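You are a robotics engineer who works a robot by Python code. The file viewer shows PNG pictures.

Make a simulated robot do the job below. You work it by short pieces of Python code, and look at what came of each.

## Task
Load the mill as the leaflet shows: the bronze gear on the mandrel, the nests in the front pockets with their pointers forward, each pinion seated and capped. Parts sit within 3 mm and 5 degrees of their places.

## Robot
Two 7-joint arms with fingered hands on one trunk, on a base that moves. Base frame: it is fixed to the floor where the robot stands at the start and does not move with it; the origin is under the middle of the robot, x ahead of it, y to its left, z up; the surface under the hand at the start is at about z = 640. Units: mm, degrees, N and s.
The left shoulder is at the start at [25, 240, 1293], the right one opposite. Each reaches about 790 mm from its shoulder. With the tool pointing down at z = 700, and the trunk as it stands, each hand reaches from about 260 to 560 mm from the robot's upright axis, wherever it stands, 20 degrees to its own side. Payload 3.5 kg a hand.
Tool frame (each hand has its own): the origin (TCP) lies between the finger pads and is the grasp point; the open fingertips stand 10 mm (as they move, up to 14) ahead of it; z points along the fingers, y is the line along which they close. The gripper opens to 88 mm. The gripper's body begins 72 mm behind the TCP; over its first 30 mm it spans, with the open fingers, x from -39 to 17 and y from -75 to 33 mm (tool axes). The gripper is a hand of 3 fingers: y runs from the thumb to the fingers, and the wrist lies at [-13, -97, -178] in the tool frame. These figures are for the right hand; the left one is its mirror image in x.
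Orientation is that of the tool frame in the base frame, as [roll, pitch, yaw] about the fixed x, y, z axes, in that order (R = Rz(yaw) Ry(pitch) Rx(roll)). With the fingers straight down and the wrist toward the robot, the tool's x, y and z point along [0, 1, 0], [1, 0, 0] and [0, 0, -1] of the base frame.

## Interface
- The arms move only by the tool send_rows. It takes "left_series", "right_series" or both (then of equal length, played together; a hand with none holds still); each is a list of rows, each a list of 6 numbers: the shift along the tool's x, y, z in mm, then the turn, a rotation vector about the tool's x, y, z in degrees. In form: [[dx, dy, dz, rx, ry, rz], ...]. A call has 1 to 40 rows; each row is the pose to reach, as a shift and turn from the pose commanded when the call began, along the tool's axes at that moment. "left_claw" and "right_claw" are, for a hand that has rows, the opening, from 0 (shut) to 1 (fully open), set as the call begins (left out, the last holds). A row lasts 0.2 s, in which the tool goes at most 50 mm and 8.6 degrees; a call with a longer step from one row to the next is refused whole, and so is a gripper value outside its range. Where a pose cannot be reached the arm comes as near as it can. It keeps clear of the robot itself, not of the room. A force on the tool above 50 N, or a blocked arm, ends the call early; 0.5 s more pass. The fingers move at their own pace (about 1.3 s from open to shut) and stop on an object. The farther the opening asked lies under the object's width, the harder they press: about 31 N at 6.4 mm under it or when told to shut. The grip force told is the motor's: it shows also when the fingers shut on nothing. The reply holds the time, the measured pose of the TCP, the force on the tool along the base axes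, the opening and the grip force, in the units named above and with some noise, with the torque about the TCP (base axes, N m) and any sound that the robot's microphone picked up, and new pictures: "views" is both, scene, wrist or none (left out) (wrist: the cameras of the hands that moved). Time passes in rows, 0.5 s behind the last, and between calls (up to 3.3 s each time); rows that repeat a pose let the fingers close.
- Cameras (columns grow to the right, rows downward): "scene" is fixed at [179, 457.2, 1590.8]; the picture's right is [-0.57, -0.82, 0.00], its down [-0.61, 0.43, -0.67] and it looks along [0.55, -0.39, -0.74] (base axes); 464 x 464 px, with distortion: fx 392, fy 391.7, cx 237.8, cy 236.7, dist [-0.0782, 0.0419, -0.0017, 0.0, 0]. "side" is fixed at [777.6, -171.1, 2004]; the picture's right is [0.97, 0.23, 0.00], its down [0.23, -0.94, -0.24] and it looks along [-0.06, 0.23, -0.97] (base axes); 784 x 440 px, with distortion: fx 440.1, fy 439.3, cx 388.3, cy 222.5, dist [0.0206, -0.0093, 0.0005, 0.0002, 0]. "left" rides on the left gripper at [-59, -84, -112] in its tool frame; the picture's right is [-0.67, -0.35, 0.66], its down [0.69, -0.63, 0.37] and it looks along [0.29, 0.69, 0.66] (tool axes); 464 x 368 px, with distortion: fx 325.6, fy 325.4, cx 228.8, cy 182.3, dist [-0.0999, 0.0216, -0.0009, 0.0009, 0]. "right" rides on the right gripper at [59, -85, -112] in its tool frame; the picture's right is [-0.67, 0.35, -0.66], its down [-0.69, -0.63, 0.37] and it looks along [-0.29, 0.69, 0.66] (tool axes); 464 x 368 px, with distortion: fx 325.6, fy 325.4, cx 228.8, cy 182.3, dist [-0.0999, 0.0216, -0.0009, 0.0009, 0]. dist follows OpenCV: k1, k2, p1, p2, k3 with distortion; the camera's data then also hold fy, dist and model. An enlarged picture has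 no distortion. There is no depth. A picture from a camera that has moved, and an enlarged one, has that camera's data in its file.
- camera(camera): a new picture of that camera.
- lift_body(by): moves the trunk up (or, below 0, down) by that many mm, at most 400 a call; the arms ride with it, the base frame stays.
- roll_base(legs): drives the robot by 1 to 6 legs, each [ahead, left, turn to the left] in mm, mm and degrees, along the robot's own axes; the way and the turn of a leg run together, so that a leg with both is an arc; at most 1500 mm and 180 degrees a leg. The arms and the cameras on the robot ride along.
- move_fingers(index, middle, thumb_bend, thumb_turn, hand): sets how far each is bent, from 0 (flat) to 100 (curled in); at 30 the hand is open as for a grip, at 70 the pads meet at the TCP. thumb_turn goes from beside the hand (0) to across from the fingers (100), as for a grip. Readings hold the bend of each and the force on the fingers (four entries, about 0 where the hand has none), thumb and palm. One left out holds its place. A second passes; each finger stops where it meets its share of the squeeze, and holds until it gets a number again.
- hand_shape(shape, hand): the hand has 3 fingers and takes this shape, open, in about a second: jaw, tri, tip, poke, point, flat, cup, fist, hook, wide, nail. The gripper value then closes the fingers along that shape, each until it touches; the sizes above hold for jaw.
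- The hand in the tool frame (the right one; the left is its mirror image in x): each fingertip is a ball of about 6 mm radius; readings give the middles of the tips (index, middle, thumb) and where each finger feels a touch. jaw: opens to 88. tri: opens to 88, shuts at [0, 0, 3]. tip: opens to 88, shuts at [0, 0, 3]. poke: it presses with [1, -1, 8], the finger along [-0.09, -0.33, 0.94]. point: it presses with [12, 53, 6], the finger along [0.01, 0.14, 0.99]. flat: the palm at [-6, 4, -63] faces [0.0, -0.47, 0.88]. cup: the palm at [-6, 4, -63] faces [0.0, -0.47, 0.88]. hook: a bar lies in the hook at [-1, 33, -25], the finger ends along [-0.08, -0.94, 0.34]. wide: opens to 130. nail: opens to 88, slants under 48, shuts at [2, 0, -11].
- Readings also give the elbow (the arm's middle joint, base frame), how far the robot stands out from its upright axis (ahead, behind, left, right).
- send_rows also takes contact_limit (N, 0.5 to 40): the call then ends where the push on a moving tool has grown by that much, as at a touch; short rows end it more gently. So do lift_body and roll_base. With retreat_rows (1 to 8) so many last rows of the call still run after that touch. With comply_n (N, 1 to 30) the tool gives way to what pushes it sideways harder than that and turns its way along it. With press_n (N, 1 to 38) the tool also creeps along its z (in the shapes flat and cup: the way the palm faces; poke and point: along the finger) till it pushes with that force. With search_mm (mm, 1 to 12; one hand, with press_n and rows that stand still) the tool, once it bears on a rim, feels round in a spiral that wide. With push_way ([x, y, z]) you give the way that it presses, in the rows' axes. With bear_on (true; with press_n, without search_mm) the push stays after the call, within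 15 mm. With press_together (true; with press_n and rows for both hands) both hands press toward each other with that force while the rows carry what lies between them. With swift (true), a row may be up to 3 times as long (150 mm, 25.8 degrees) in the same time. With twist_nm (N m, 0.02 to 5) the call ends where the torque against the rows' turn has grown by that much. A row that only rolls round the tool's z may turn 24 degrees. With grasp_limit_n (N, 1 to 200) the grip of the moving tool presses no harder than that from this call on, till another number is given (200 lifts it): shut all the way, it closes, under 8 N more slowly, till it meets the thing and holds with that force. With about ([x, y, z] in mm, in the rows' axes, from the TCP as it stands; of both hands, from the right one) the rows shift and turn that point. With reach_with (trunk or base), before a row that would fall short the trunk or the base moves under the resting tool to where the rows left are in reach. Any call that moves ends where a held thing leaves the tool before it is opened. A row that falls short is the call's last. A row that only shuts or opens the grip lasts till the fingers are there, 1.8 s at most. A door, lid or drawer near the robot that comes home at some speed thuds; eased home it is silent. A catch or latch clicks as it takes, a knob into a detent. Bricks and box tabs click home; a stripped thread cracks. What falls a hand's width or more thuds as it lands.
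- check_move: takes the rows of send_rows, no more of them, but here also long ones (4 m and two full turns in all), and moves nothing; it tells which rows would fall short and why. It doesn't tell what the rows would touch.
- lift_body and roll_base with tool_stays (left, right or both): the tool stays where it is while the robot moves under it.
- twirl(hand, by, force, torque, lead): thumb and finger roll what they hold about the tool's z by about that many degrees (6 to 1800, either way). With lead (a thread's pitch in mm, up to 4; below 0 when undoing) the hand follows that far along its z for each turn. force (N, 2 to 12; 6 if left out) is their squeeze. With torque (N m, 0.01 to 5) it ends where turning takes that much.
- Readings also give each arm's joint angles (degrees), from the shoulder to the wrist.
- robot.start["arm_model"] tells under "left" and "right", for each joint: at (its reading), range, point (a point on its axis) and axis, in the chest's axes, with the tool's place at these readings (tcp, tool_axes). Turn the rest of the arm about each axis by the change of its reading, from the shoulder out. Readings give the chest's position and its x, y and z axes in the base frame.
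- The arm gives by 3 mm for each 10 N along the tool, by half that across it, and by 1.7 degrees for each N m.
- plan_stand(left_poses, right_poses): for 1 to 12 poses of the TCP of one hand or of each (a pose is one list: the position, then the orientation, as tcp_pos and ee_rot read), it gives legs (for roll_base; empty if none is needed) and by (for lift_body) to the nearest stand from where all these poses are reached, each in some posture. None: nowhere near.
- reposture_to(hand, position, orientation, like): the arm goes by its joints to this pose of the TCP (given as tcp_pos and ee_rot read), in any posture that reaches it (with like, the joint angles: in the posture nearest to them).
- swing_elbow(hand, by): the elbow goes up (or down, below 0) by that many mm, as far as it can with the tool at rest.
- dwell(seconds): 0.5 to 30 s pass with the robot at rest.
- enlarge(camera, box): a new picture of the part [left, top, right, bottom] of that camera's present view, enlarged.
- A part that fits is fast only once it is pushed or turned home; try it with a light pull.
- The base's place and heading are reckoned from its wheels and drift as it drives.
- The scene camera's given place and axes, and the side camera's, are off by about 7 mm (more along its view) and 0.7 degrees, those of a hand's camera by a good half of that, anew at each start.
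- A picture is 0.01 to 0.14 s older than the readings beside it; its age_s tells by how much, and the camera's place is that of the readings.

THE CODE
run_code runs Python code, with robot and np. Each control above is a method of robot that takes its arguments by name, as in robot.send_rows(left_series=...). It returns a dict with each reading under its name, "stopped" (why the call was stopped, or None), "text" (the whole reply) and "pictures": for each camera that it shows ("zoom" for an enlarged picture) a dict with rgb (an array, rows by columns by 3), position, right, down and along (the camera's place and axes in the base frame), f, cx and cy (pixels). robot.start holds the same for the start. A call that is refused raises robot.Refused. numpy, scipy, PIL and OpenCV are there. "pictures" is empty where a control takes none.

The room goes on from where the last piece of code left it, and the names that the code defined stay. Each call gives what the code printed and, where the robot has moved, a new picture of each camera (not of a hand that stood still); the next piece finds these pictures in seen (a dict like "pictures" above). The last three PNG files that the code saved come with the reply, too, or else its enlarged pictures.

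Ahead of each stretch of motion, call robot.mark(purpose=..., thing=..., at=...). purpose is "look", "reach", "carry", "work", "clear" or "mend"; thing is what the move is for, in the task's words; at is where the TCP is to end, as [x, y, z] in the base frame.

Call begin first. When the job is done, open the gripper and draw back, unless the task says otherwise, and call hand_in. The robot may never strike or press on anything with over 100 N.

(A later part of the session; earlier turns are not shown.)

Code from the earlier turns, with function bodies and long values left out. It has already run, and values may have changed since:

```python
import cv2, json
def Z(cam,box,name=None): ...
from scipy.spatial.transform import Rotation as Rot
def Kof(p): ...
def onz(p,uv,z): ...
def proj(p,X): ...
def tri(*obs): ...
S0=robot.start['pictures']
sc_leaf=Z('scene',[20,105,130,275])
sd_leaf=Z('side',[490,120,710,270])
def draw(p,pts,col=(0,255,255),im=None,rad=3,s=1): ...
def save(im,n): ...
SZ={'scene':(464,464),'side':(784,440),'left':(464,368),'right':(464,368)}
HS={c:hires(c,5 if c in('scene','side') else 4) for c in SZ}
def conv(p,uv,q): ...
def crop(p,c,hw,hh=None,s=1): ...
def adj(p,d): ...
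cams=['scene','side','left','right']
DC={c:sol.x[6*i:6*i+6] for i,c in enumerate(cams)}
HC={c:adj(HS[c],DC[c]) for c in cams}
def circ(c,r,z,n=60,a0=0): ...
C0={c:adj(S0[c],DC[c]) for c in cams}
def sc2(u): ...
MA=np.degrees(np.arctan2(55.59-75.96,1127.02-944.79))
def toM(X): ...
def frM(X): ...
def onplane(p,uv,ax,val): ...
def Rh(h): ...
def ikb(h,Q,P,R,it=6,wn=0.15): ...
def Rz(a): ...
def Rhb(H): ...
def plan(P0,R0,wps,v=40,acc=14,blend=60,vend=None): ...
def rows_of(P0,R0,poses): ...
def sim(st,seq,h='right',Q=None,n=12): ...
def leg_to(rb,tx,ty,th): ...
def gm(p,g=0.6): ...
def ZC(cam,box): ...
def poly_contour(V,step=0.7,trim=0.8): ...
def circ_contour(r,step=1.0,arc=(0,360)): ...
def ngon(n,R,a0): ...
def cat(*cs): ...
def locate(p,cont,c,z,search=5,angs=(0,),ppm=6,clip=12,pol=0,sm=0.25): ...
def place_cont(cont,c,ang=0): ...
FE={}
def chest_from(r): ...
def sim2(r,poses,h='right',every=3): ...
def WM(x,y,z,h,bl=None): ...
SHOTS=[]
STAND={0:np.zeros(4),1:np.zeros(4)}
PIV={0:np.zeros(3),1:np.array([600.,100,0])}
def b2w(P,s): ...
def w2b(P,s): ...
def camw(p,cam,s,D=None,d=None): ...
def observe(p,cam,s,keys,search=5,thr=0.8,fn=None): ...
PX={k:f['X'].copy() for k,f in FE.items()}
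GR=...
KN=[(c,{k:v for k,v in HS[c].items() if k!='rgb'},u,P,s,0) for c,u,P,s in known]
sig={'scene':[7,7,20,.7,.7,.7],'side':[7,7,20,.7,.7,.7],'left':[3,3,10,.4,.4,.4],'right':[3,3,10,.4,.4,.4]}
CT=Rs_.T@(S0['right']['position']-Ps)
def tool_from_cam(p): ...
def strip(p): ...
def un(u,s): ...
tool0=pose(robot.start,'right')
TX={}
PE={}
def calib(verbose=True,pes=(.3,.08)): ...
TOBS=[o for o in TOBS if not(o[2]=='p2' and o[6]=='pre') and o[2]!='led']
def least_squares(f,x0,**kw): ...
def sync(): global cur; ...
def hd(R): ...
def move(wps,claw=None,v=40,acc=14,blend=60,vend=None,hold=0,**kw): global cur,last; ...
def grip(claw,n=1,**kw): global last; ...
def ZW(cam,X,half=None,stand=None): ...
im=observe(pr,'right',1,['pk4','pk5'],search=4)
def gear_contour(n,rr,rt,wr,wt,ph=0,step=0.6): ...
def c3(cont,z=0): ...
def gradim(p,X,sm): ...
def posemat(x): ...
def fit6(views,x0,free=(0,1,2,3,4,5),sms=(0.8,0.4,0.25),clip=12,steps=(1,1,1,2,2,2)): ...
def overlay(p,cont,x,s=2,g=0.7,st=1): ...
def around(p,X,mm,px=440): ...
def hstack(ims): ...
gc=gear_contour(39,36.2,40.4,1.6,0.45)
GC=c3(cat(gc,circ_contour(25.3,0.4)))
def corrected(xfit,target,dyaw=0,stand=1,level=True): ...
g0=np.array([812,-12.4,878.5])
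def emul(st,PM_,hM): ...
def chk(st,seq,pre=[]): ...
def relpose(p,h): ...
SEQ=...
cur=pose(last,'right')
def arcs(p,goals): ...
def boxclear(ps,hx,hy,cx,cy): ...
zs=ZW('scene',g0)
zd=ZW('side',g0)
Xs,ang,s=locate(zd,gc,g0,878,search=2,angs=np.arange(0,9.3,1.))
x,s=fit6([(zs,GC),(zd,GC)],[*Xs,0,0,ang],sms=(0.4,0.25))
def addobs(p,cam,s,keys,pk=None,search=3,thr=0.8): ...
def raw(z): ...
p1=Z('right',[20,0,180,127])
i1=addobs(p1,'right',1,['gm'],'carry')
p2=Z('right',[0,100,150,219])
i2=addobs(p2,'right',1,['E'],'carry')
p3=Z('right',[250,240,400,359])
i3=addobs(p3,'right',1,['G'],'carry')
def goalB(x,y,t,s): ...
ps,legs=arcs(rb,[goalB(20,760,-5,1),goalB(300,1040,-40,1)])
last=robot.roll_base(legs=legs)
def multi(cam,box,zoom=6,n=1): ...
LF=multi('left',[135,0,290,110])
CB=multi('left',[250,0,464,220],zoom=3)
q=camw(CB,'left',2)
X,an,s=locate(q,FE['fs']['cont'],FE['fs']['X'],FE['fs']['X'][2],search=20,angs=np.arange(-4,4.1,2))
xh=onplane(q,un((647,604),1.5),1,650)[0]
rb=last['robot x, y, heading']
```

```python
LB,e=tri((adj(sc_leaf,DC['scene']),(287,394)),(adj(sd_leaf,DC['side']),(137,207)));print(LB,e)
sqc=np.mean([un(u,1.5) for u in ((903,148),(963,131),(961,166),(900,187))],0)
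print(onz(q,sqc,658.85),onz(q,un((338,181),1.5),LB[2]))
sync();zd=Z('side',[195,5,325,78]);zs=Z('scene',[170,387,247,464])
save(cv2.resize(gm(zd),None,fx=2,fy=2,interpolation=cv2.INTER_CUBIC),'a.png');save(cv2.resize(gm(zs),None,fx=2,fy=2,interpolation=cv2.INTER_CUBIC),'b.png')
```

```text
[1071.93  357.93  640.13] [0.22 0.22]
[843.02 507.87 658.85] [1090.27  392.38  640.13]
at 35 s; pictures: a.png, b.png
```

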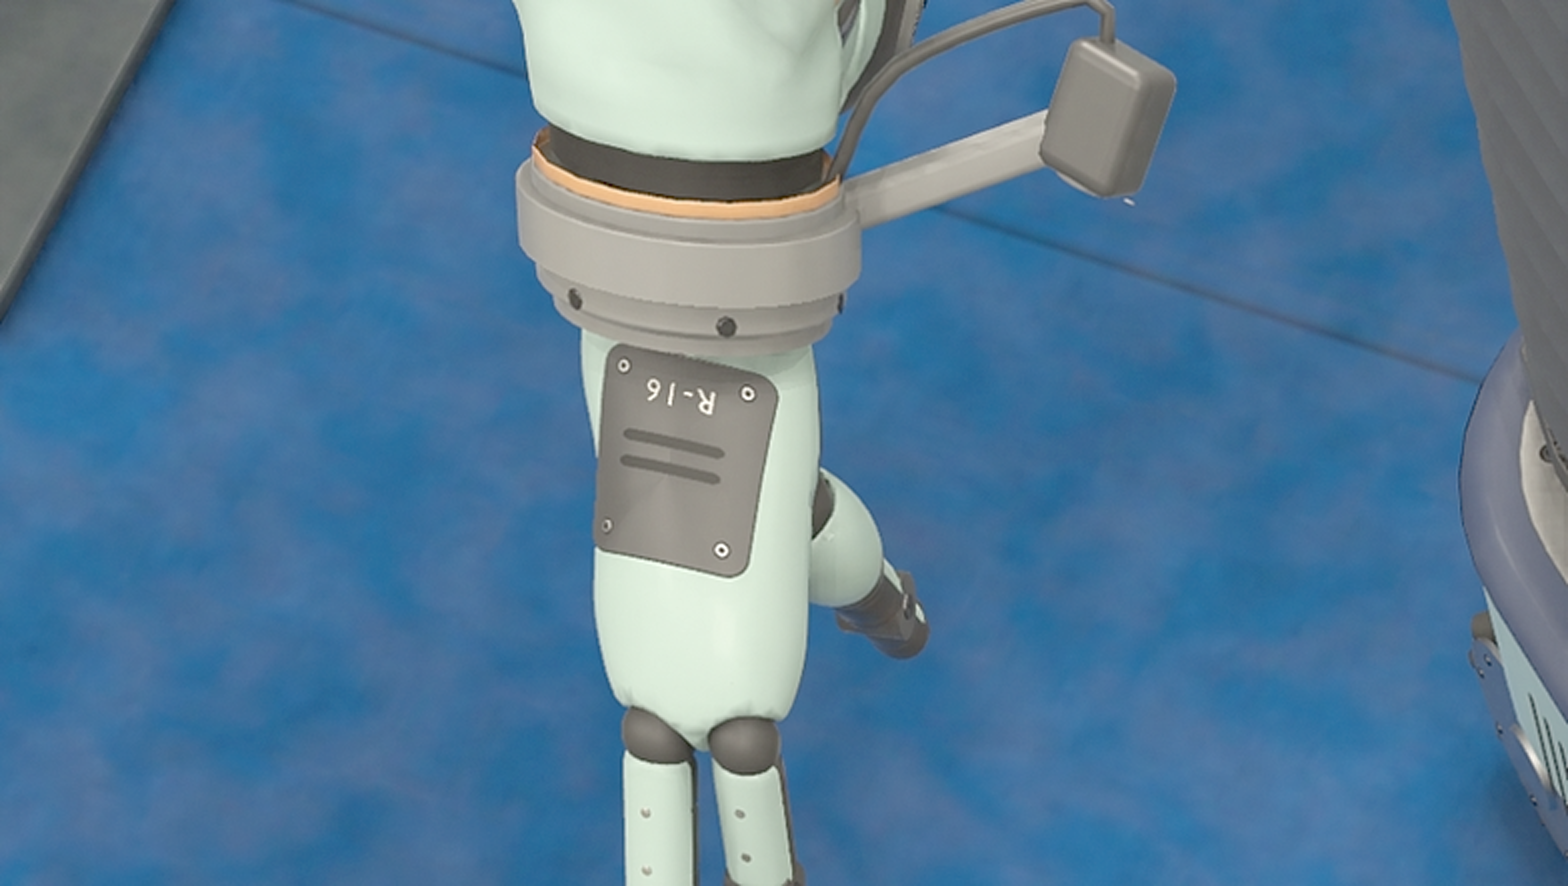

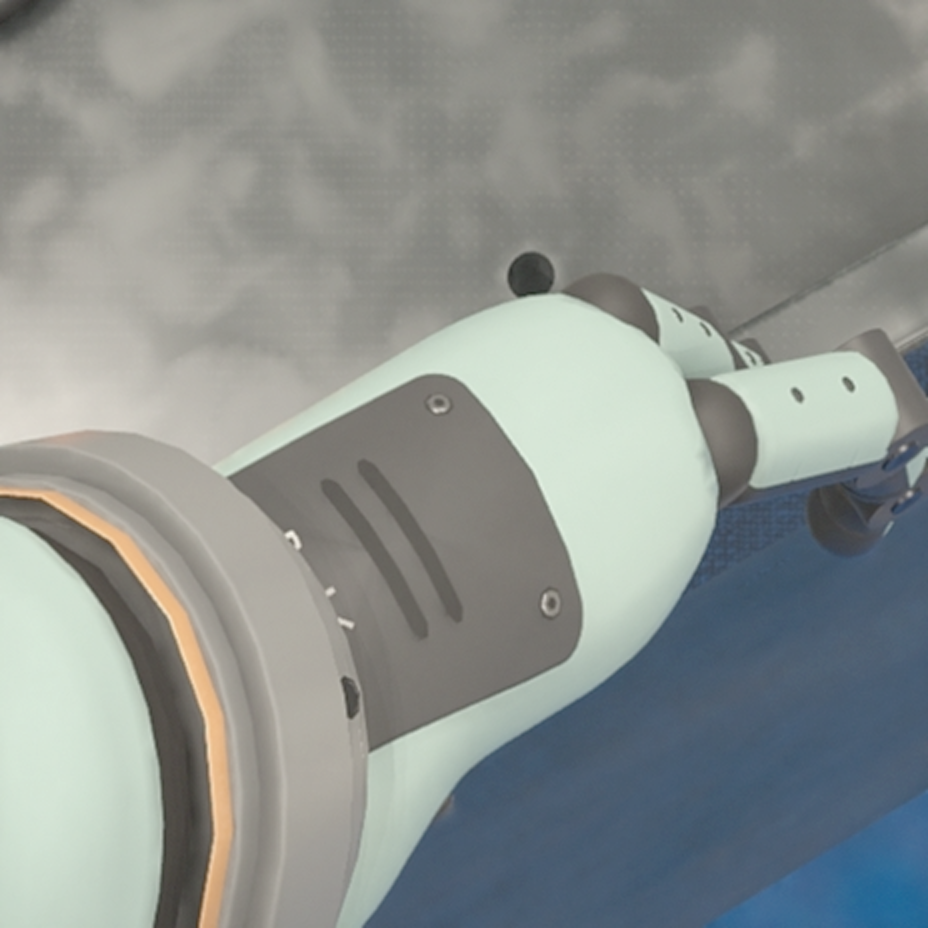

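```python
for n,u in dict(p1=(722,550),p2=(748,394),k1=(726,326),p3=(607,525)).items(): TOBS.append(('side',strip(zd),n,np.array(un(u,2)),cur,2,'corner'))
for n,u in dict(p1=(438,403),p3=(551,603)).items(): TOBS.append(('scene',strip(zs),n,np.array(un(u,2)),cur,2,'corner'))
TX['p3']=np.array([-20,0,-94.])
bst=crop(HS['side'],conv(S0['side'],(205,215),HS['side']),270,200,2.5);TOBS.append(('side',strip(bst),'p3',np.array([709,825.]),tool0,0,'start'))
PX['LB']=LB.copy();SHOTS[0]['obs']['LB']=conv(sc_leaf,(287,394),HS['scene']);SHOTS[1]['obs']['LB']=conv(sd_leaf,(137,207),HS['side'])
SHOTS.append(dict(p=strip(CB),cam='left',stand=2,obs={'fs':sqc,'LB':np.array(un((338,181),1.5))},pk='cornerL'))
for sh in SHOTS: sh['obs'].pop('gear',None); sh.setdefault('pk',None)
import inspect
STAND[2]=np.array([-20,-20,0,-2.])
# wider prior on drift
src=None
def calib(verbose=True,pes=(.3,.08)):
    names=sorted({k for sh in SHOTS for k in sh['obs']});sts=[s for s in STAND if s]
    pks=sorted({sh['pk'] for sh in SHOTS if sh['cam'] in('left','right')}|{o[6] for o in TOBS if o[6]});tn=sorted({o[2] for o in TOBS})
    n1=24+4*len(sts);n2=n1+6*len(pks);n3=n2+3*len(tn)
    def unpack(x):
        D={c:x[6*i:6*i+6] for i,c in enumerate(cams)};S={0:np.zeros(4)};S.update({s:x[24+4*i:28+4*i] for i,s in enumerate(sts)})
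        E={j:x[n1+6*i:n1+6*i+6] for i,j in enumerate(pks)};return D,S,E,dict(zip(tn,x[n2:n3].reshape(-1,3))),dict(zip(names,x[n3:].reshape(-1,3)))
    def res(x,detail=False):
        D,S,E,TT,X=unpack(x);r=[]
        RS={s:Rz(S[s][3]) for s in S};RE={k:Rot.from_rotvec(np.radians(E[k][3:])).as_matrix() for k in E}
        for j,sh in enumerate(SHOTS):
            if not sh['obs']: continue
            q=camw(sh['p'],sh['cam'],sh['stand'],D[sh['cam']],S[sh['stand']])
            if sh['cam'] in('left','right'):
                q['position']=q['position']+E[sh['pk']][:3]
                for k in('right','down','along'): q[k]=RE[sh['pk']]@q[k]
            ks=list(sh['obs']);Xs=np.array([X[k] for k in ks])
            dist=np.linalg.norm(Xs-q['position'],axis=1);e=(proj(q,Xs)-np.array([sh['obs'][k] for k in ks]))*dist[:,None]/q['f']
            if detail: print(j,sh['cam'],sh['stand'],sh['pk'],'rms mm %.2f'%np.sqrt((e**2).mean()),'worst',ks[np.abs(e).max(1).argmax()],np.round(E[sh['pk']],2) if sh['cam'] in('left','right') else '')
            r.append((e/0.25).ravel())
        for k in E: r.append(E[k]/([pes[0]]*3+[pes[1]]*3))
        for cam,p,n,u,(P,R),s,pk in TOBS:
            q=adj(p,D[cam]);Xb=P+R@TT[n]
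            if pk:
                cb=P+R@CT; Xb=RS[s]@(cb-PIV[s])+PIV[s]+S[s][:3]+E[pk][:3]+RE[pk]@RS[s]@(Xb-cb)
            e=(proj(q,Xb)[0]-u)*np.linalg.norm(Xb-q['position'])/q['f'];r.append(e/0.3)
            if detail and np.abs(e).max()>0.4: print('  tool',cam,n,pk,np.round(e,2))
        for c in cams: r.append(D[c]/sig[c])
        for s in sts: r.append(S[s]/[200,200,0.7,20])
        for c,p,u,P,sg,s in KN: r.append((proj(adj(p,D[c]),P)[0]-u)/sg)
        for g in GR:
            zz=np.array([X[k][2] for k in g if k in X]); r.append((zz-zz.mean())/0.2)
        return np.concatenate(r)
    x0=np.r_[np.concatenate([DC[c] for c in cams]),np.concatenate([STAND[s] for s in sts]),np.concatenate([PE.get(k,np.zeros(6)) for k in pks]),np.concatenate([TX[k] for k in tn]),np.concatenate([PX[k] for k in names])]
    sol=least_squares(res,x0);D,S,E,TT,X=unpack(sol.x);print('cost',sol.cost)
    sd=np.sqrt(np.diag(np.linalg.pinv(sol.jac.T@sol.jac)))
    if verbose: res(sol.x,True)
    for i,c in enumerate(cams): DC[c]=D[c].copy();print(c,D[c],sd[6*i:6*i+6])
    for i,s in enumerate(sts): STAND[s]=S[s].copy();print('stand',s,S[s],sd[24+4*i:28+4*i])
    for k in tn: TX[k]=TT[k].copy()
    for k in pks: PE[k]=E[k].copy()
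    for k in names:
        PX[k]=X[k].copy()
        if k in FE: FE[k]['X']=X[k].copy()
    for c in cams: HC[c]=adj(HS[c],DC[c]);C0[c]=adj(S0[c],DC[c])
calib()
q=camw(CB,'left',2)
print('rim outer',[toM(onz(q,un(u,1.5),690)) for u in ((0,528),(500,455),(1000,372))])
for z in (40,70): print('cab bottom',z,[toM(onz(q,un(u,1.5),z)) for u in ((113,872),(762,917))])
print('door gap on x=932',[onplane(q,un(u,1.5),0,932) for u in ((507,568),(762,917))])
for y in (645,655): print('handle roots',y,[onplane(q,un(u,1.5),1,y) for u in ((647,604),(732,735),(433,620),(536,738))])
xh=onplane(q,un((647,604),1.5),1,650)[0];print('handle front',[onplane(q,un(u,1.5),0,xh) for u in ((632,682),(715,798))])
print('wall',[toM(onz(q,un(u,1.5),0)) for u in ((133,876),(92,1026))])
print('robot M',toM(b2w([rb[0],rb[1],0],2)),rb[2]-MA+STAND[2][3])
print('leaf corner',toM(onz(adj(sc_leaf,DC['scene']),(183,236),901)))
```

```text
cost 51.529374154254555
0 scene 0 start rms mm 0.14 worst c3 
1 side 0 start rms mm 0.15 worst c3 
2 left 0 startL rms mm 0.12 worst gp [ 0.15  0.08  0.04  0.09 -0.05  0.03]
3 right 0 start rms mm 0.11 worst b1 [-0.02 -0.06  0.31 -0.03  0.02 -0.02]
4 right 1 s1 rms mm 0.09 worst fs [ 0.16  0.01  0.08  0.   -0.09  0.02]
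5 left 1 s1L rms mm 0.16 worst fh [-0.14 -0.03 -0.06 -0.02  0.08 -0.06]
6 right 1 pre rms mm 0.06 worst F [ 0.05  0.04 -0.11  0.04 -0.03 -0.01]
8 scene 0 None rms mm 0.04 worst gm 
9 side 0 None rms mm 0.02 worst gm 
10 right 1 carry rms mm 0.03 worst gm [-0.07 -0.02 -0.02 -0.    0.02 -0.01]
11 right 1 carry rms mm 0.04 worst E [-0.07 -0.02 -0.02 -0.    0.02 -0.01]
13 left 2 cornerL rms mm 0.08 worst fs [-0.03 -0.08  0.1  -0.1   0.02  0.03]
scene [  6.46   3.83 -30.28  -0.08   0.33  -0.74] [0.95 0.83 1.   0.05 0.07 0.07]
side [ 4.73  0.57 -1.11  0.19  0.06 -0.14] [1.3  1.1  1.17 0.05 0.06 0.08]
left [ -0.91  -0.28 -12.42  -0.1   -0.14  -0.02] [0.66 0.58 0.79 0.08 0.08 0.08]
right [ 2.33  1.65  2.76 -0.23  0.08  0.15] [0.53 0.51 0.79 0.09 0.08 0.09]
stand 1 [-0.01  2.32 -0.69  0.28] [0.56 0.58 0.49 0.09]
stand 2 [-29.77 -12.44  -0.84  -1.77] [1.11 0.99 0.51 0.1 ]
rim outer [array([1127.59,  688.29,  690.  ]), array([880.58, 689.94, 690.  ]), array([734.71, 687.42, 690.  ])]
cab bottom 40 [array([1527.32,  644.14,   40.  ]), array([949.36, 640.63,  40.  ])]
cab bottom 70 [array([1502.99,  654.17,   70.  ]), array([941.12, 650.76,  70.  ])]
door gap on x=932 [array([932.  , 658.77, 562.83]), array([932.  , 661.96, 103.18])]
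handle roots 645 [array([893.4 , 645.  , 497.96]), array([892.41, 645.  , 353.43]), array([998.18, 645.  , 496.96]), array([996.79, 645.  , 351.35])]
handle roots 655 [array([886.72, 655.  , 515.21]), array([885.76, 655.  , 374.69]), array([988.58, 655.  , 514.23]), array([987.24, 655.  , 372.68])]
handle front [array([890.06, 689.39, 505.33]), array([890.06, 688.26, 368.73])]
wall [array([1533.09,  633.44,    0.  ]), array([1531.23,  794.88,    0.  ])]
robot M [ 300.11 1046.33   -0.84] -39.69450816263118
leaf corner [1034.12  513.31  901.  ]
at 35 s; pictures: none, as the robot has not moved
```

```python
st=(930,970,-39.7)
for k,s in SEQ.items(): print('  ',k,chk(st,s,[]))
g=goalB(930,970,-39.7,2);leg=leg_to(rb,g[0],g[1],rb[2]);leg=[float(leg[0]),float(leg[1]),0.0];print(leg)
last=robot.roll_base(legs=[leg]);print(last['text'])
```

```text
orange every row is in reach
   blue every row is in reach
   green every row is in reach
   sq every row is in reach
   c2 every row is in reach
   tri every row is in reach
[533.43148050715, 343.57491120769566, 0.0]
time_s: 38.6
left_tcp_pos: [1501.9, 800.6, 999.3]
left_ee_rot: [179.9, 0.2, 46.3]
left_wrist_force: [-0.7, 0.4, -0.5]
left_ft_torque: [0.02, -0.01, -0.01]
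left_grip_width: 87.6
left_gripper_force: 0.0
left_shape: jaw
left_bend: [30.0, 30.0, 30.0, 97.0]
left_finger forces: [0.0, 0.0, 0.0, 0.1, 0.1, 0.0]
left_fingertips: [[-4.9, 48.5, 1.2], [8.8, 49.7, 2.8], [0.1, -49.8, 0.3]]
left_joint angles: [38.6, 82.7, -26.2, 144.2, 86.4, -98.5, 99.9]
left_elbow: [1520.8, 1152.4, 1152.4]
right_tcp_pos: [957.6, 279.5, 961.8]
right_ee_rot: [179.5, 0.0, 1.4]
right_wrist_force: [0.1, 0.4, 0.4]
right_ft_torque: [0.02, 0.0, 0.0]
right_grip_width: 87.1
right_gripper_force: 0.1
right_shape: jaw
right_bend: [31.0, 30.0, 30.0, 97.0]
right_finger forces: [0.0, 0.1, 0.0, 0.0, 0.1, 0.1]
right_fingertips: [[5.1, 48.9, 3.7], [-8.3, 50.1, 4.3], [-0.6, -49.4, 1.4]]
right_joint angles: [11.2, 31.1, 36.5, 129.1, 75.1, -148.1, 84.3]
right_elbow: [833.0, 524.0, 917.9]
trunk travel left (down, up): [-246.0, 208.0]
robot x, y, heading: [1043.1, 891.4, -43.9]
stands out: [453.0, 258.0, 585.0, 556.0]
chest position: [1048.4, 883.5, 1169.7]
chest axes: [[0.7168, -0.6875, -0.1163], [0.6923, 0.7216, 0.0008], [0.0834, -0.0811, 0.9932]]
stops so far: 1
at 39 s; pictures: scene, right, left, side
```

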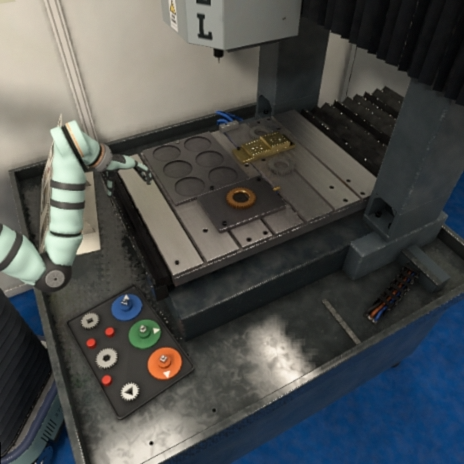

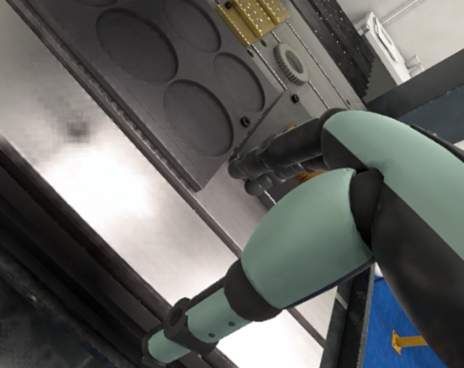

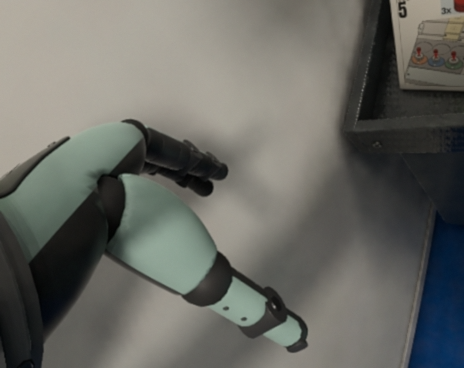

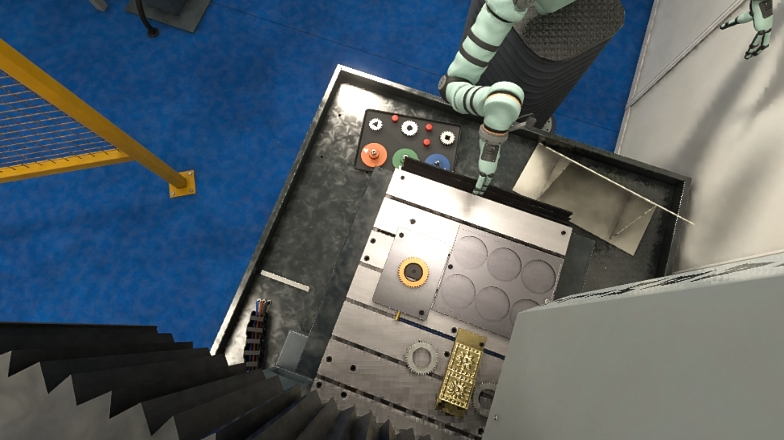

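```python
STAND[3]=STAND[2].copy();PIV[3]=PIV[2].copy()
sync();print(cur[0])
PR=multi('right',[80,0,310,200],zoom=3)
q=camw(PR,'right',3)
X,an,s=locate(q,FE['pk1']['cont'],FE['pk1']['X'],FE['pk1']['X'][2],search=25,ppm=4);print(X-FE['pk1']['X'],s)
STAND[3][:2]-=(X-FE['pk1']['X'])[:2]
im=addobs(PR,'right',3,['pk1','pk2','pk4'],'front',search=4,thr=0.6)
save(cv2.resize(im,None,fx=1.6,fy=1.6,interpolation=cv2.INTER_CUBIC),'a.png')
hp=b2w(cur[0]+cur[1]@TX['p1'],3)
zd=ZW('side',hp);zs=ZW('scene',hp)
TP=lambda ks,s=3: b2w(np.array([cur[0]+cur[1]@TX[k] for k in ks]),s)
save(draw(zd,TP(['p1','p2','p3','k1']),s=2),'b.png');save(draw(zs,TP(['p1','p2','p3','k1']),s=2),'c.png')
```

```text
[958.01 279.99 962.53]
Traceback (most recent call last):
  File "code46", line 6, in <module>
    X,an,s=locate(q,FE['pk1']['cont'],FE['pk1']['X'],FE['pk1']['X'][2],search=25,ppm=4);print(X-FE['pk1']['X'],s)
           ~~~~~~^^^^^^^^^^^^^^^^^^^^^^^^^^^^^^^^^^^^^^^^^^^^^^^^^^^^^^^^^^^^^^^^^^^^^^
  File "code23", line 28, in locate
    G=grid(np.zeros(2),search,0.25);s=score(G,an);i=s.argmax()
                                      ~~~~~^^^^^^
  File "code23", line 21, in score
    g=cv2.remap(gx,U,V,cv2.INTER_LINEAR)*Nq[None,:,0,None]+cv2.remap(gy,U,V,cv2.INTER_LINEAR)*Nq[None,:,1,None]
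      ~~~~~~~~~^^^^^^^^^^^^^^^^^^^^^^^^^
cv2.error: OpenCV(4.12.0) /io/opencv/modules/imgproc/src/imgwarp.cpp:1713: error: (-215:Assertion failed) dst.cols < SHRT_MAX && dst.rows < SHRT_MAX && src.cols < SHRT_MAX && src.rows < SHRT_MAX in function 'remap'
at 39 s; pictures: 287_zoom.png, 288_zoom.png, 289_zoom.png
```

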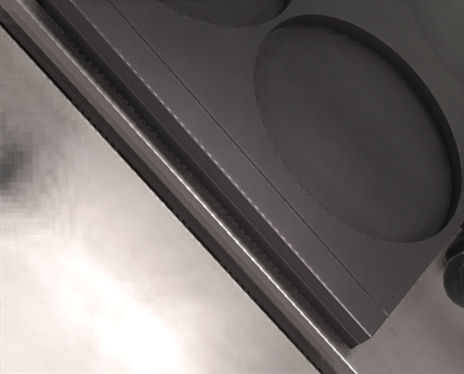

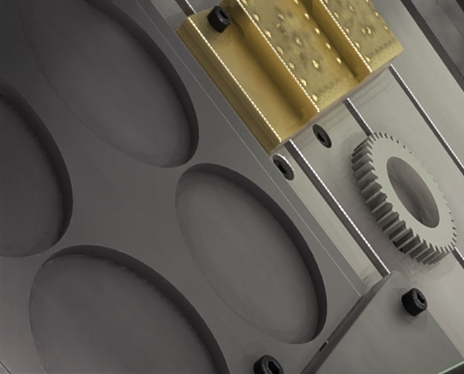

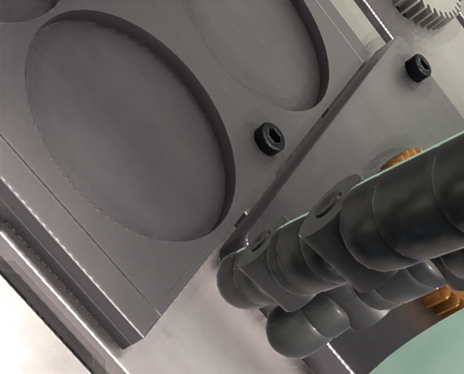

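```python
X=onz(camw(seen['right'],'right',3),(245.5,121),PX['b3'][2]);print(X-PX['b3']);STAND[3][:2]-=(X-PX['b3'])[:2]
im=addobs(PR,'right',3,['pk1','pk2','pk4'],'front',search=4,thr=0.6)
save(cv2.resize(im,None,fx=1.6,fy=1.6,interpolation=cv2.INTER_CUBIC),'a.png')
hp=b2w(cur[0]+cur[1]@TX['p1'],3)
zd=ZW('side',hp);zs=ZW('scene',hp)
TP=lambda ks,s=3: b2w(np.array([cur[0]+cur[1]@TX[k] for k in ks]),s)
save(draw(zd,TP(['p1','p2','p3','k1']),s=2),'b.png');save(draw(zs,TP(['p1','p2','p3','k1']),s=2),'c.png')
```

```text
[13.31  3.83  0.  ]
   right pk1 [-2.07 -2.11] 1.16
   right pk2 [-2.5  -0.89] 0.88
   right pk4 [-0.93 -1.57] 1.12
at 39 s; pictures: a.png, b.png, c.png
```

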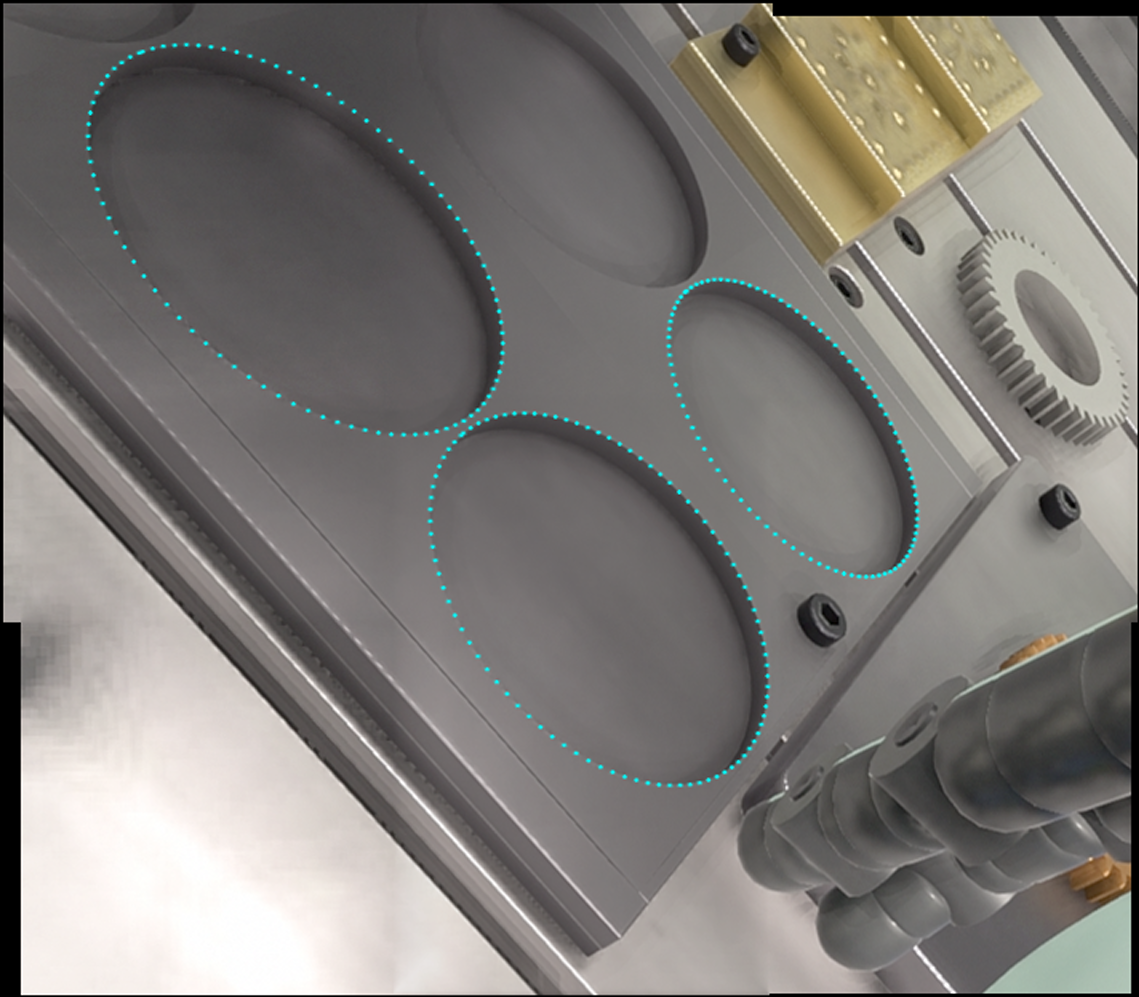

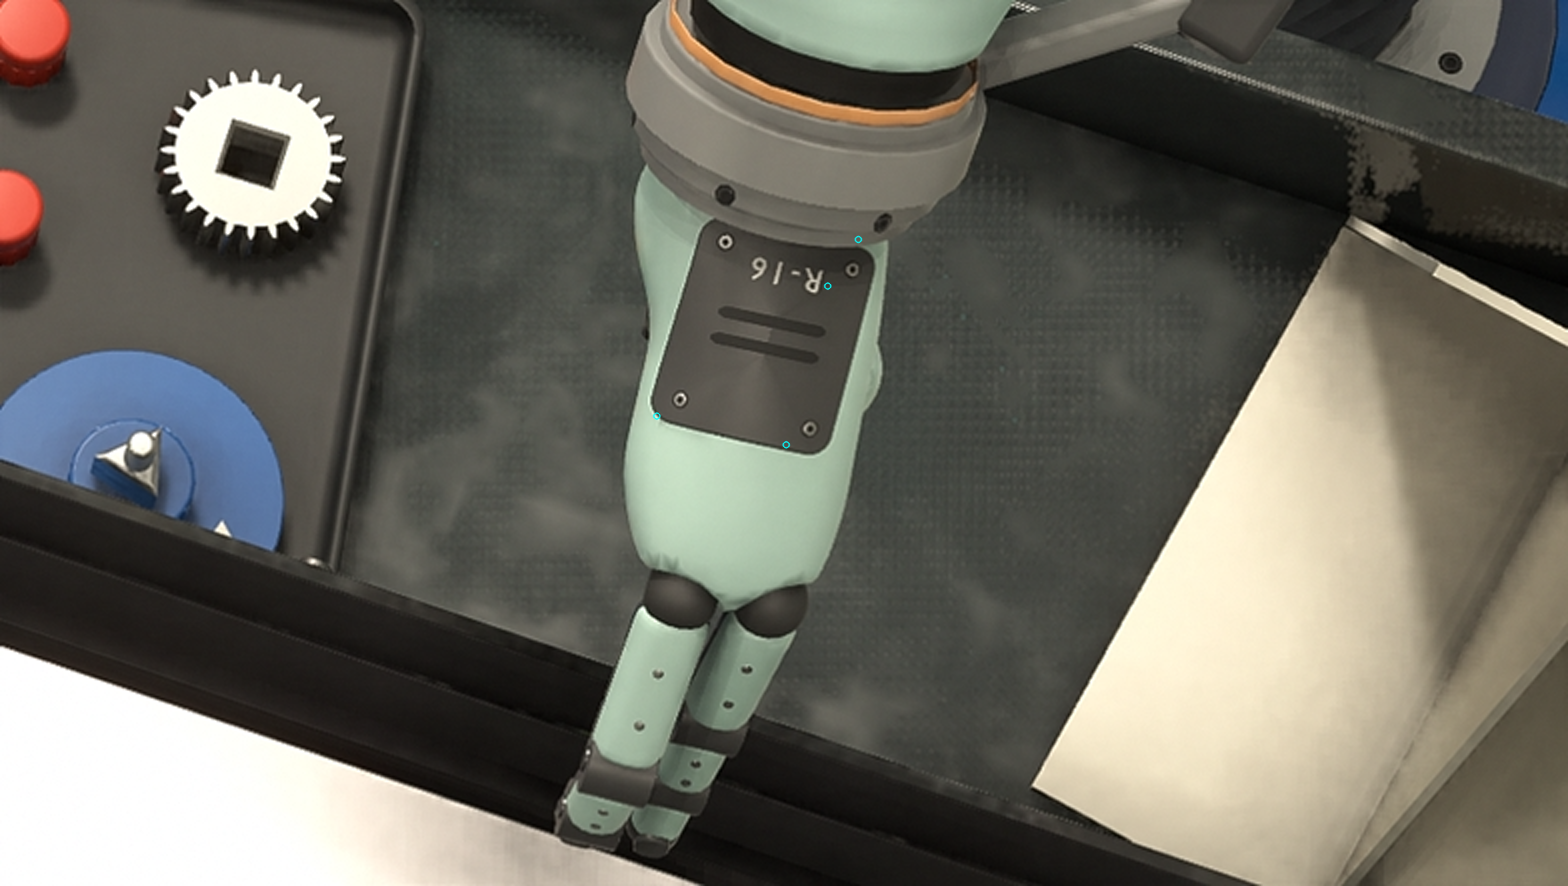

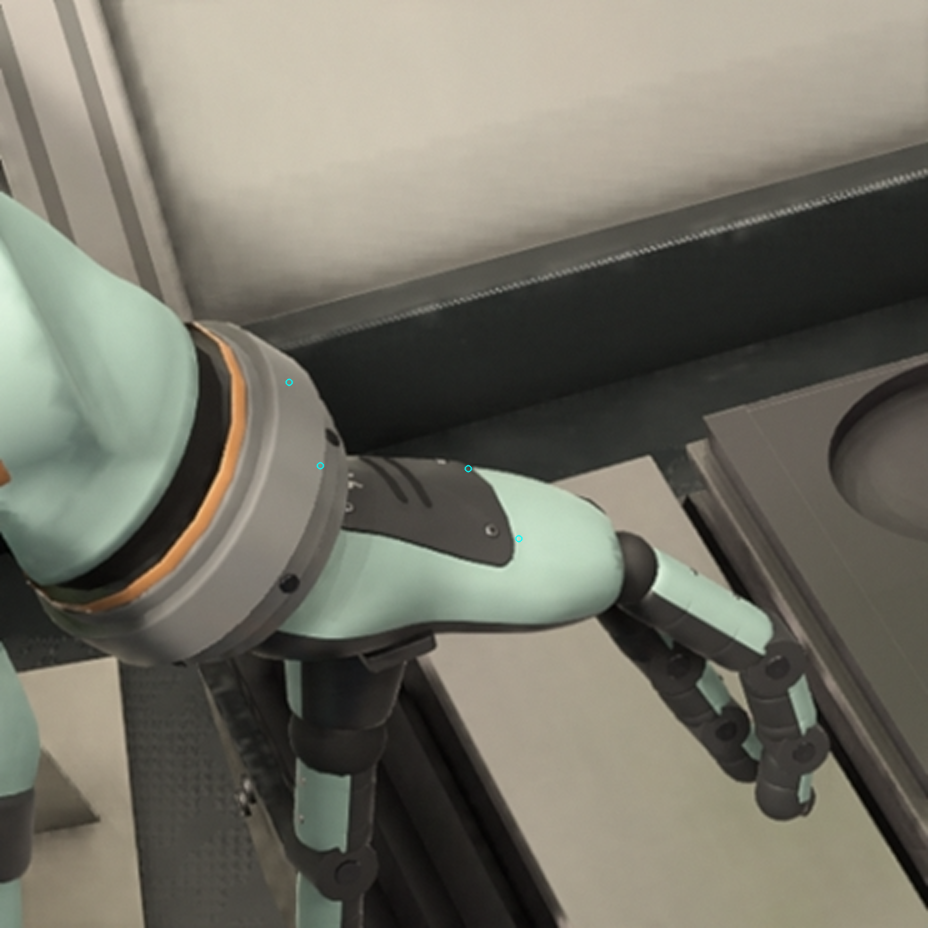

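```python
for n,u in dict(p1=(810,428),p2=(852,269),k1=(882,222),p3=(680,399),p4=(726,241)).items(): TOBS.append(('side',zd['raw'],n,np.array(un(u,2)),cur,3,'front'))
for n,u in dict(p3=(491,530),p4=(349,508)).items(): TOBS.append(('scene',zs['raw'],n,np.array(un(u,2)),cur,3,'front'))
TX['p4']=np.array([-20,-28,-106.]);TOBS.append(('side',strip(bst),'p4',np.array([508,766.]),tool0,0,'start'))
SHOTS[-1]['obs'].update(b3=np.array(un((825,615),1.6)),b2=np.array(un((1067,502),1.6)))
calib()
rb=last['robot x, y, heading'];print('robot M',toM(b2w([rb[0],rb[1],0],3)),rb[2]-MA+STAND[3][3])
SN=3
def WM(x,y,z,h,bl=None):
    w=(w2b(frM([x,y,z]),SN),Rh(h+MA-STAND[SN][3])); return w if bl is None else w+(bl,)
def MofB(P): return toM(b2w(P,SN))
def hM(R): return hd(R)+STAND[SN][3]-MA
def sim2(poses,every=3):
    cp,cR=chest_from(last);Q=np.array([last['right_joint angles']],float)
    for i,(P,R) in enumerate(poses):
        Q,err,pts=ikb('right',Q,(cR.T@(P-cp))[None],(cR.T@R)[None],it=6,wn=0.02)
        if i%every==0 or i==len(poses)-1 or err[0]>1: print(i,np.round(MofB(P)),round(hM(R)),'err %.1f'%err[0],np.round(Q[0]),'elb',np.round(MofB(cR@pts[0,3]+cp)),'wr',np.round(MofB(cR@pts[0,5]+cp)))
# hand clearance against fixed boxes (mill axes)
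BOX=dict(table=([665,-350,790],[1168,341,852]),plate=([730,-40,850],[1170,240,880]),bellow=([675,330,750],[1165,397,845]),saddle=([596,-350,640],[1250,357,765]),rimF=([338,665,600],[1526,690,691]),rimS=([338,-300,600],[360,690,691]),leaf=([1010,430,640],[1450,660,903]),head=([1000,-300,1185],[1340,80,1700]))
HP=[((-13,-97,-178),58),((-13,-64,-134),45),((-10,-30,-100),28),((-5,10,-75),24),((0,-40,-55),16),((0,45,-30),14),((66,-95,-122),27),((30,-80,-130),14)]
def clear(poses,held=None):
    o={}
    for P,R in poses:
        pts=list(HP)
        if held: pts+=[((held[0]*np.cos(a),held[0]*np.sin(a),held[1]),0) for a in np.linspace(0,6.28,16)]
        for c,r_ in pts:
            X=MofB(P+R@np.array(c))
            for k,(lo,hi) in BOX.items():
                d=np.linalg.norm(np.maximum(0,np.maximum(np.array(lo)-X,X-np.array(hi))))-r_
                o[k]=min(o.get(k,1e9),d)
    return {k:round(v) for k,v in o.items() if v<60}
def test(wps,held=None,then=[],every=4,**kw):
    ps=plan(cur[0],cur[1],wps,**kw);print('rows',len(ps),'clear',clear(ps+[w[:2] for w in then],held));sim2(ps,every)
    print(robot.check_move(right_series=rows_of(cur[0],cur[1],(ps+[w[:2] for w in then])[:40]))['text'].split('\nright fingertips')[0])
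for k in ('do','dg','db','pk1','pk2','pk3','ft','fh','fs','c1','c2','c3'): print(k,toM(PX[k]))
o=toM(PX['do'])
wp=[WM(660,390,945,-55,130),WM(o[0],o[1]+8,800,-22,70),WM(o[0],o[1],715,-15)]
test(wp,then=[WM(o[0],o[1],668,-15)])
```

```text
cost 57.5729292142134
0 scene 0 start rms mm 0.15 worst c3 
1 side 0 start rms mm 0.16 worst c3 
2 left 0 startL rms mm 0.12 worst gp [ 0.16  0.08  0.04  0.1  -0.05  0.03]
3 right 0 start rms mm 0.14 worst b2 [-0.02 -0.06  0.27 -0.02  0.03 -0.02]
4 right 1 s1 rms mm 0.09 worst fs [ 0.17  0.03  0.06  0.02 -0.08  0.03]
5 left 1 s1L rms mm 0.17 worst fh [-0.14 -0.03 -0.06 -0.02  0.08 -0.06]
6 right 1 pre rms mm 0.05 worst F [ 0.05  0.05 -0.09  0.03 -0.03 -0.  ]
8 scene 0 None rms mm 0.03 worst gm 
9 side 0 None rms mm 0.02 worst gm 
10 right 1 carry rms mm 0.02 worst gm [-0.08 -0.04 -0.03 -0.01  0.02 -0.02]
11 right 1 carry rms mm 0.04 worst E [-0.08 -0.04 -0.03 -0.01  0.02 -0.02]
13 left 2 cornerL rms mm 0.09 worst fs [-0.03 -0.08  0.11 -0.11  0.03  0.03]
14 right 3 front rms mm 0.14 worst b3 [-0.   -0.    0.06 -0.02  0.01  0.  ]
  tool scene p4 front [-0.41 -0.11]
scene [  6.51   3.96 -30.33  -0.08   0.32  -0.74] [0.93 0.77 0.99 0.04 0.07 0.07]
side [ 4.76  1.01 -0.99  0.21  0.06 -0.14] [1.17 1.06 1.16 0.04 0.05 0.08]
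left [ -0.87  -0.28 -12.49  -0.1   -0.15  -0.02] [0.66 0.58 0.79 0.08 0.08 0.08]
right [ 2.26  1.57  2.48 -0.24  0.12  0.13] [0.52 0.5  0.77 0.08 0.07 0.08]
stand 1 [ 0.05  2.35 -0.74  0.28] [0.55 0.57 0.47 0.09]
stand 2 [-29.82 -12.39  -0.89  -1.78] [1.1  0.99 0.49 0.1 ]
stand 3 [-41.    -9.12   0.33  -2.3 ] [1.25 1.29 0.5  0.13]
robot M [931.09 973.35   0.33] -39.81815445334807
do [560.9  431.83 653.94]
dg [664.28 448.94 653.95]
db [767.63 466.05 653.98]
pk1 [931.69 180.48 862.19]
pk2 [1023.57  180.58  862.11]
pk3 [1115.57  180.61  862.09]
ft [528.79 534.93 659.31]
fh [639.96 560.39 659.48]
fs [769.   570.74 659.24]
c1 [582.17 576.28 661.67]
c2 [699.15 584.72 661.67]
c3 [709.47 531.21 661.71]
rows 15 clear {'table': 57, 'bellow': 41, 'saddle': 49}
0 [882. 358. 962.] -84 err 0.0 [   9.   32.   37.  129.   76. -146.   83.] elb [737. 595. 920.] wr [ 859.  455. 1139.]
4 [750. 378. 950.] -66 err 0.0 [  -9.   30.   64.  126.   92. -127.   42.] elb [654. 661. 926.] wr [ 699.  462. 1128.]
8 [616. 412. 881.] -40 err 0.0 [ -16.   27.   80.  102.  112. -128.   -8.] elb [626. 706. 931.] wr [ 534.  465. 1058.]
12 [561. 434. 744.] -17 err 0.0 [ -10.   29.   84.   66.  104. -132.  -54.] elb [642. 677. 928.] wr [465. 451. 921.]
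14 [561. 432. 715.] -15 err 0.0 [  -8.   31.   85.   58.   97. -127.  -64.] elb [646. 664. 930.] wr [464. 445. 893.]
every row is in reach
at 39 s; pictures: scene, side
```

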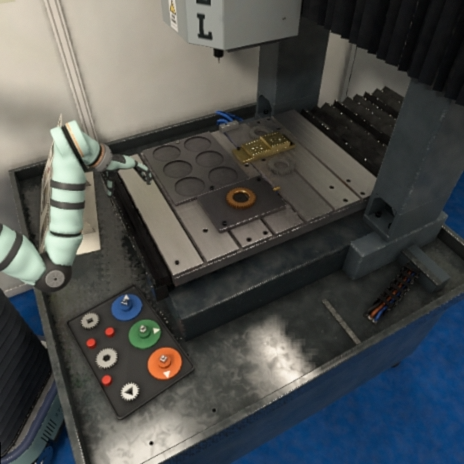

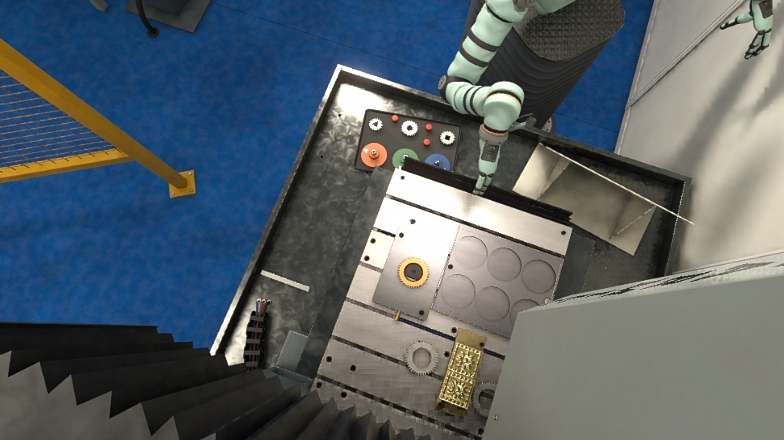

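```python
HP+=[((0,-50,2),8),((5,50,2),8),((-9,50,2),8)]
wp=[WM(615,420,945,-48,110),WM(o[0],o[1]+6,800,-22,60),WM(o[0],o[1],712,-15)]
test(wp,then=[WM(o[0],o[1],668,-15)],every=50,v=38,acc=12,vend=7)
robot.mark(purpose='reach',thing='orange nest',at=[round(v) for v in WM(o[0],o[1],669,-15)[0]])
move(wp,claw=0.66,v=38,acc=12,vend=7);
```

```text
rows 18 clear {'bellow': 42, 'saddle': 45}
0 [884. 359. 962.] -84 err 0.0 [  10.   32.   37.  129.   76. -147.   83.] elb [738. 595. 920.] wr [ 860.  455. 1140.]
17 [561. 432. 712.] -15 err 0.0 [  -8.   31.   85.   58.   96. -127.  -65.] elb [647. 662. 930.] wr [464. 445. 890.]
every row is in reach
t 43.2 stopped: None | tcp [637.1, 374.9, 712.3] [179.9, 0.1, 70.9] F [0.0, 0.1, -0.3] T [0.01, 0.03, -0.01] w 58.2 g 0.0
   q [-6.5, 30.8, 87.2, 57.1, 94.7, -128.8, -65.4] elbow [742.6, 595.4, 930.7] tips [[4.9, 35.3, 3.9], [-9.2, 35.4, 2.7], [0.1, -35.3, 3.1]] ff [0.1, 0.0, 0.1, 0.1, 0.0, 0.0]
   ["right joints allow a turn about the tool's z of: [260.0, -160.0]", 'stops so far: 1']
   rows 18 miss [ 1.8 -2.7  0.6]
at 43 s; pictures: scene, right, side
```

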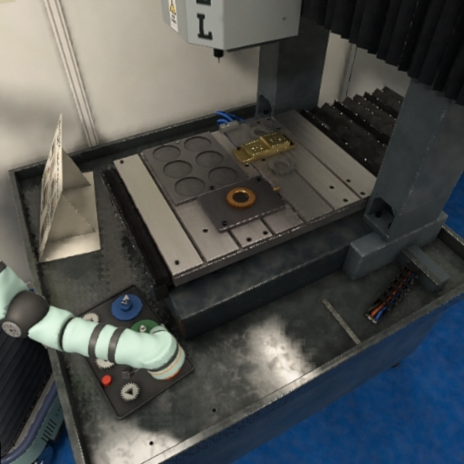

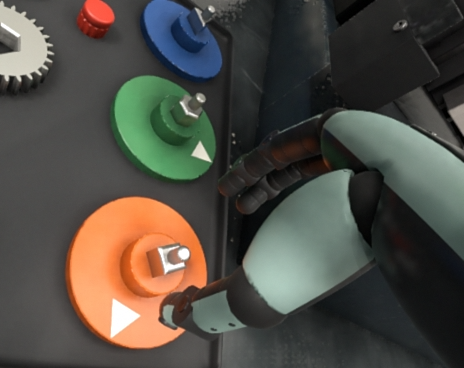

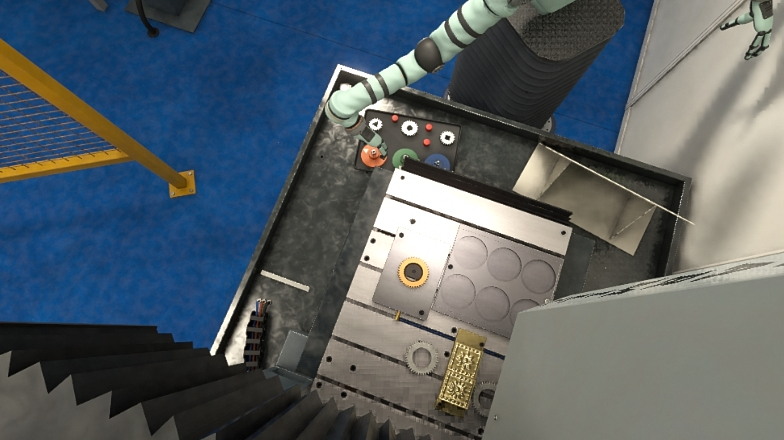

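```python
sync();print(cur[0],MofB(cur[0]),hM(cur[1]))
PR=multi('right',[50,0,250,360],zoom=3)
im=addobs(PR,'right',3,['fo','do','fg','dg','db'],'preO',search=4)
calib(verbose=False);print(PE['preO'])
q=camw(PR,'right',3)
def nest_top(): return cat(circ_contour(42.2,0.7),poly_contour([(41.8,0),(25.1,9),(25.1,-9)],0.35))
NT=nest_top();NC=c3(NT)
xo,s=fit6([(q,NC),(HC['scene'],NC),(HC['side'],NC)],[*PX['do'],0,0,163.2],free=(0,1,2,5),sms=(0.4,0.2));print(xo,s)
z0=xo[2]
im=cv2.resize(gm(q,0.8),None,fx=2,fy=2,interpolation=cv2.INTER_CUBIC)
for r_,dz in ((42.2,0),(42.2,-8),(16.5,0),(16.5,14),(4,37.5)): draw(q,circ(xo,r_,z0+dz,60),im=im,rad=0.8,s=2)
for dz in (14,26): draw(q,place_cont(poly_contour(ngon(4,9.6,xo[5]),1),[xo[0],xo[1],z0+dz]),im=im,rad=0.8,s=2)
save(im[1100:2150,0:1150],'a.png');save(im[0:1150,250:1250],'b.png')
```

```text
[636.37 375.22 710.94] [562.13 429.53 711.28] -15.177517740325321
   right fo [-1.86 -0.39] 1.89
   right do [-1.53 -0.14] 1.62
   right fg [-2.07 -0.25] 2.27
   right dg [-2.47  0.18] 1.45
   right db [-3.32  0.29] 1.43
cost 60.87149409082629
scene [  6.25   3.95 -30.69  -0.07   0.31  -0.75] [0.9  0.75 0.95 0.04 0.06 0.06]
side [ 5.49  1.25 -1.9   0.21  0.06 -0.15] [0.99 0.93 1.04 0.04 0.05 0.08]
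left [ -0.91  -0.32 -12.21  -0.1   -0.17  -0.02] [0.65 0.57 0.75 0.08 0.08 0.08]
right [ 2.31  1.51  2.95 -0.21  0.11  0.15] [0.51 0.47 0.66 0.08 0.07 0.08]
stand 1 [ 0.39  2.32 -0.9   0.33] [0.51 0.57 0.46 0.08]
stand 2 [-29.29 -11.51  -1.    -1.76] [0.98 0.83 0.48 0.1 ]
stand 3 [-39.83  -8.04   0.36  -2.35] [0.77 0.78 0.46 0.09]
[ 0.11  0.01  0.08  0.   -0.07 -0.01]
[605.79 367.25 653.43   0.     0.   163.14] [1.67 1.36 1.45]
at 43 s; pictures: a.png, b.png
```

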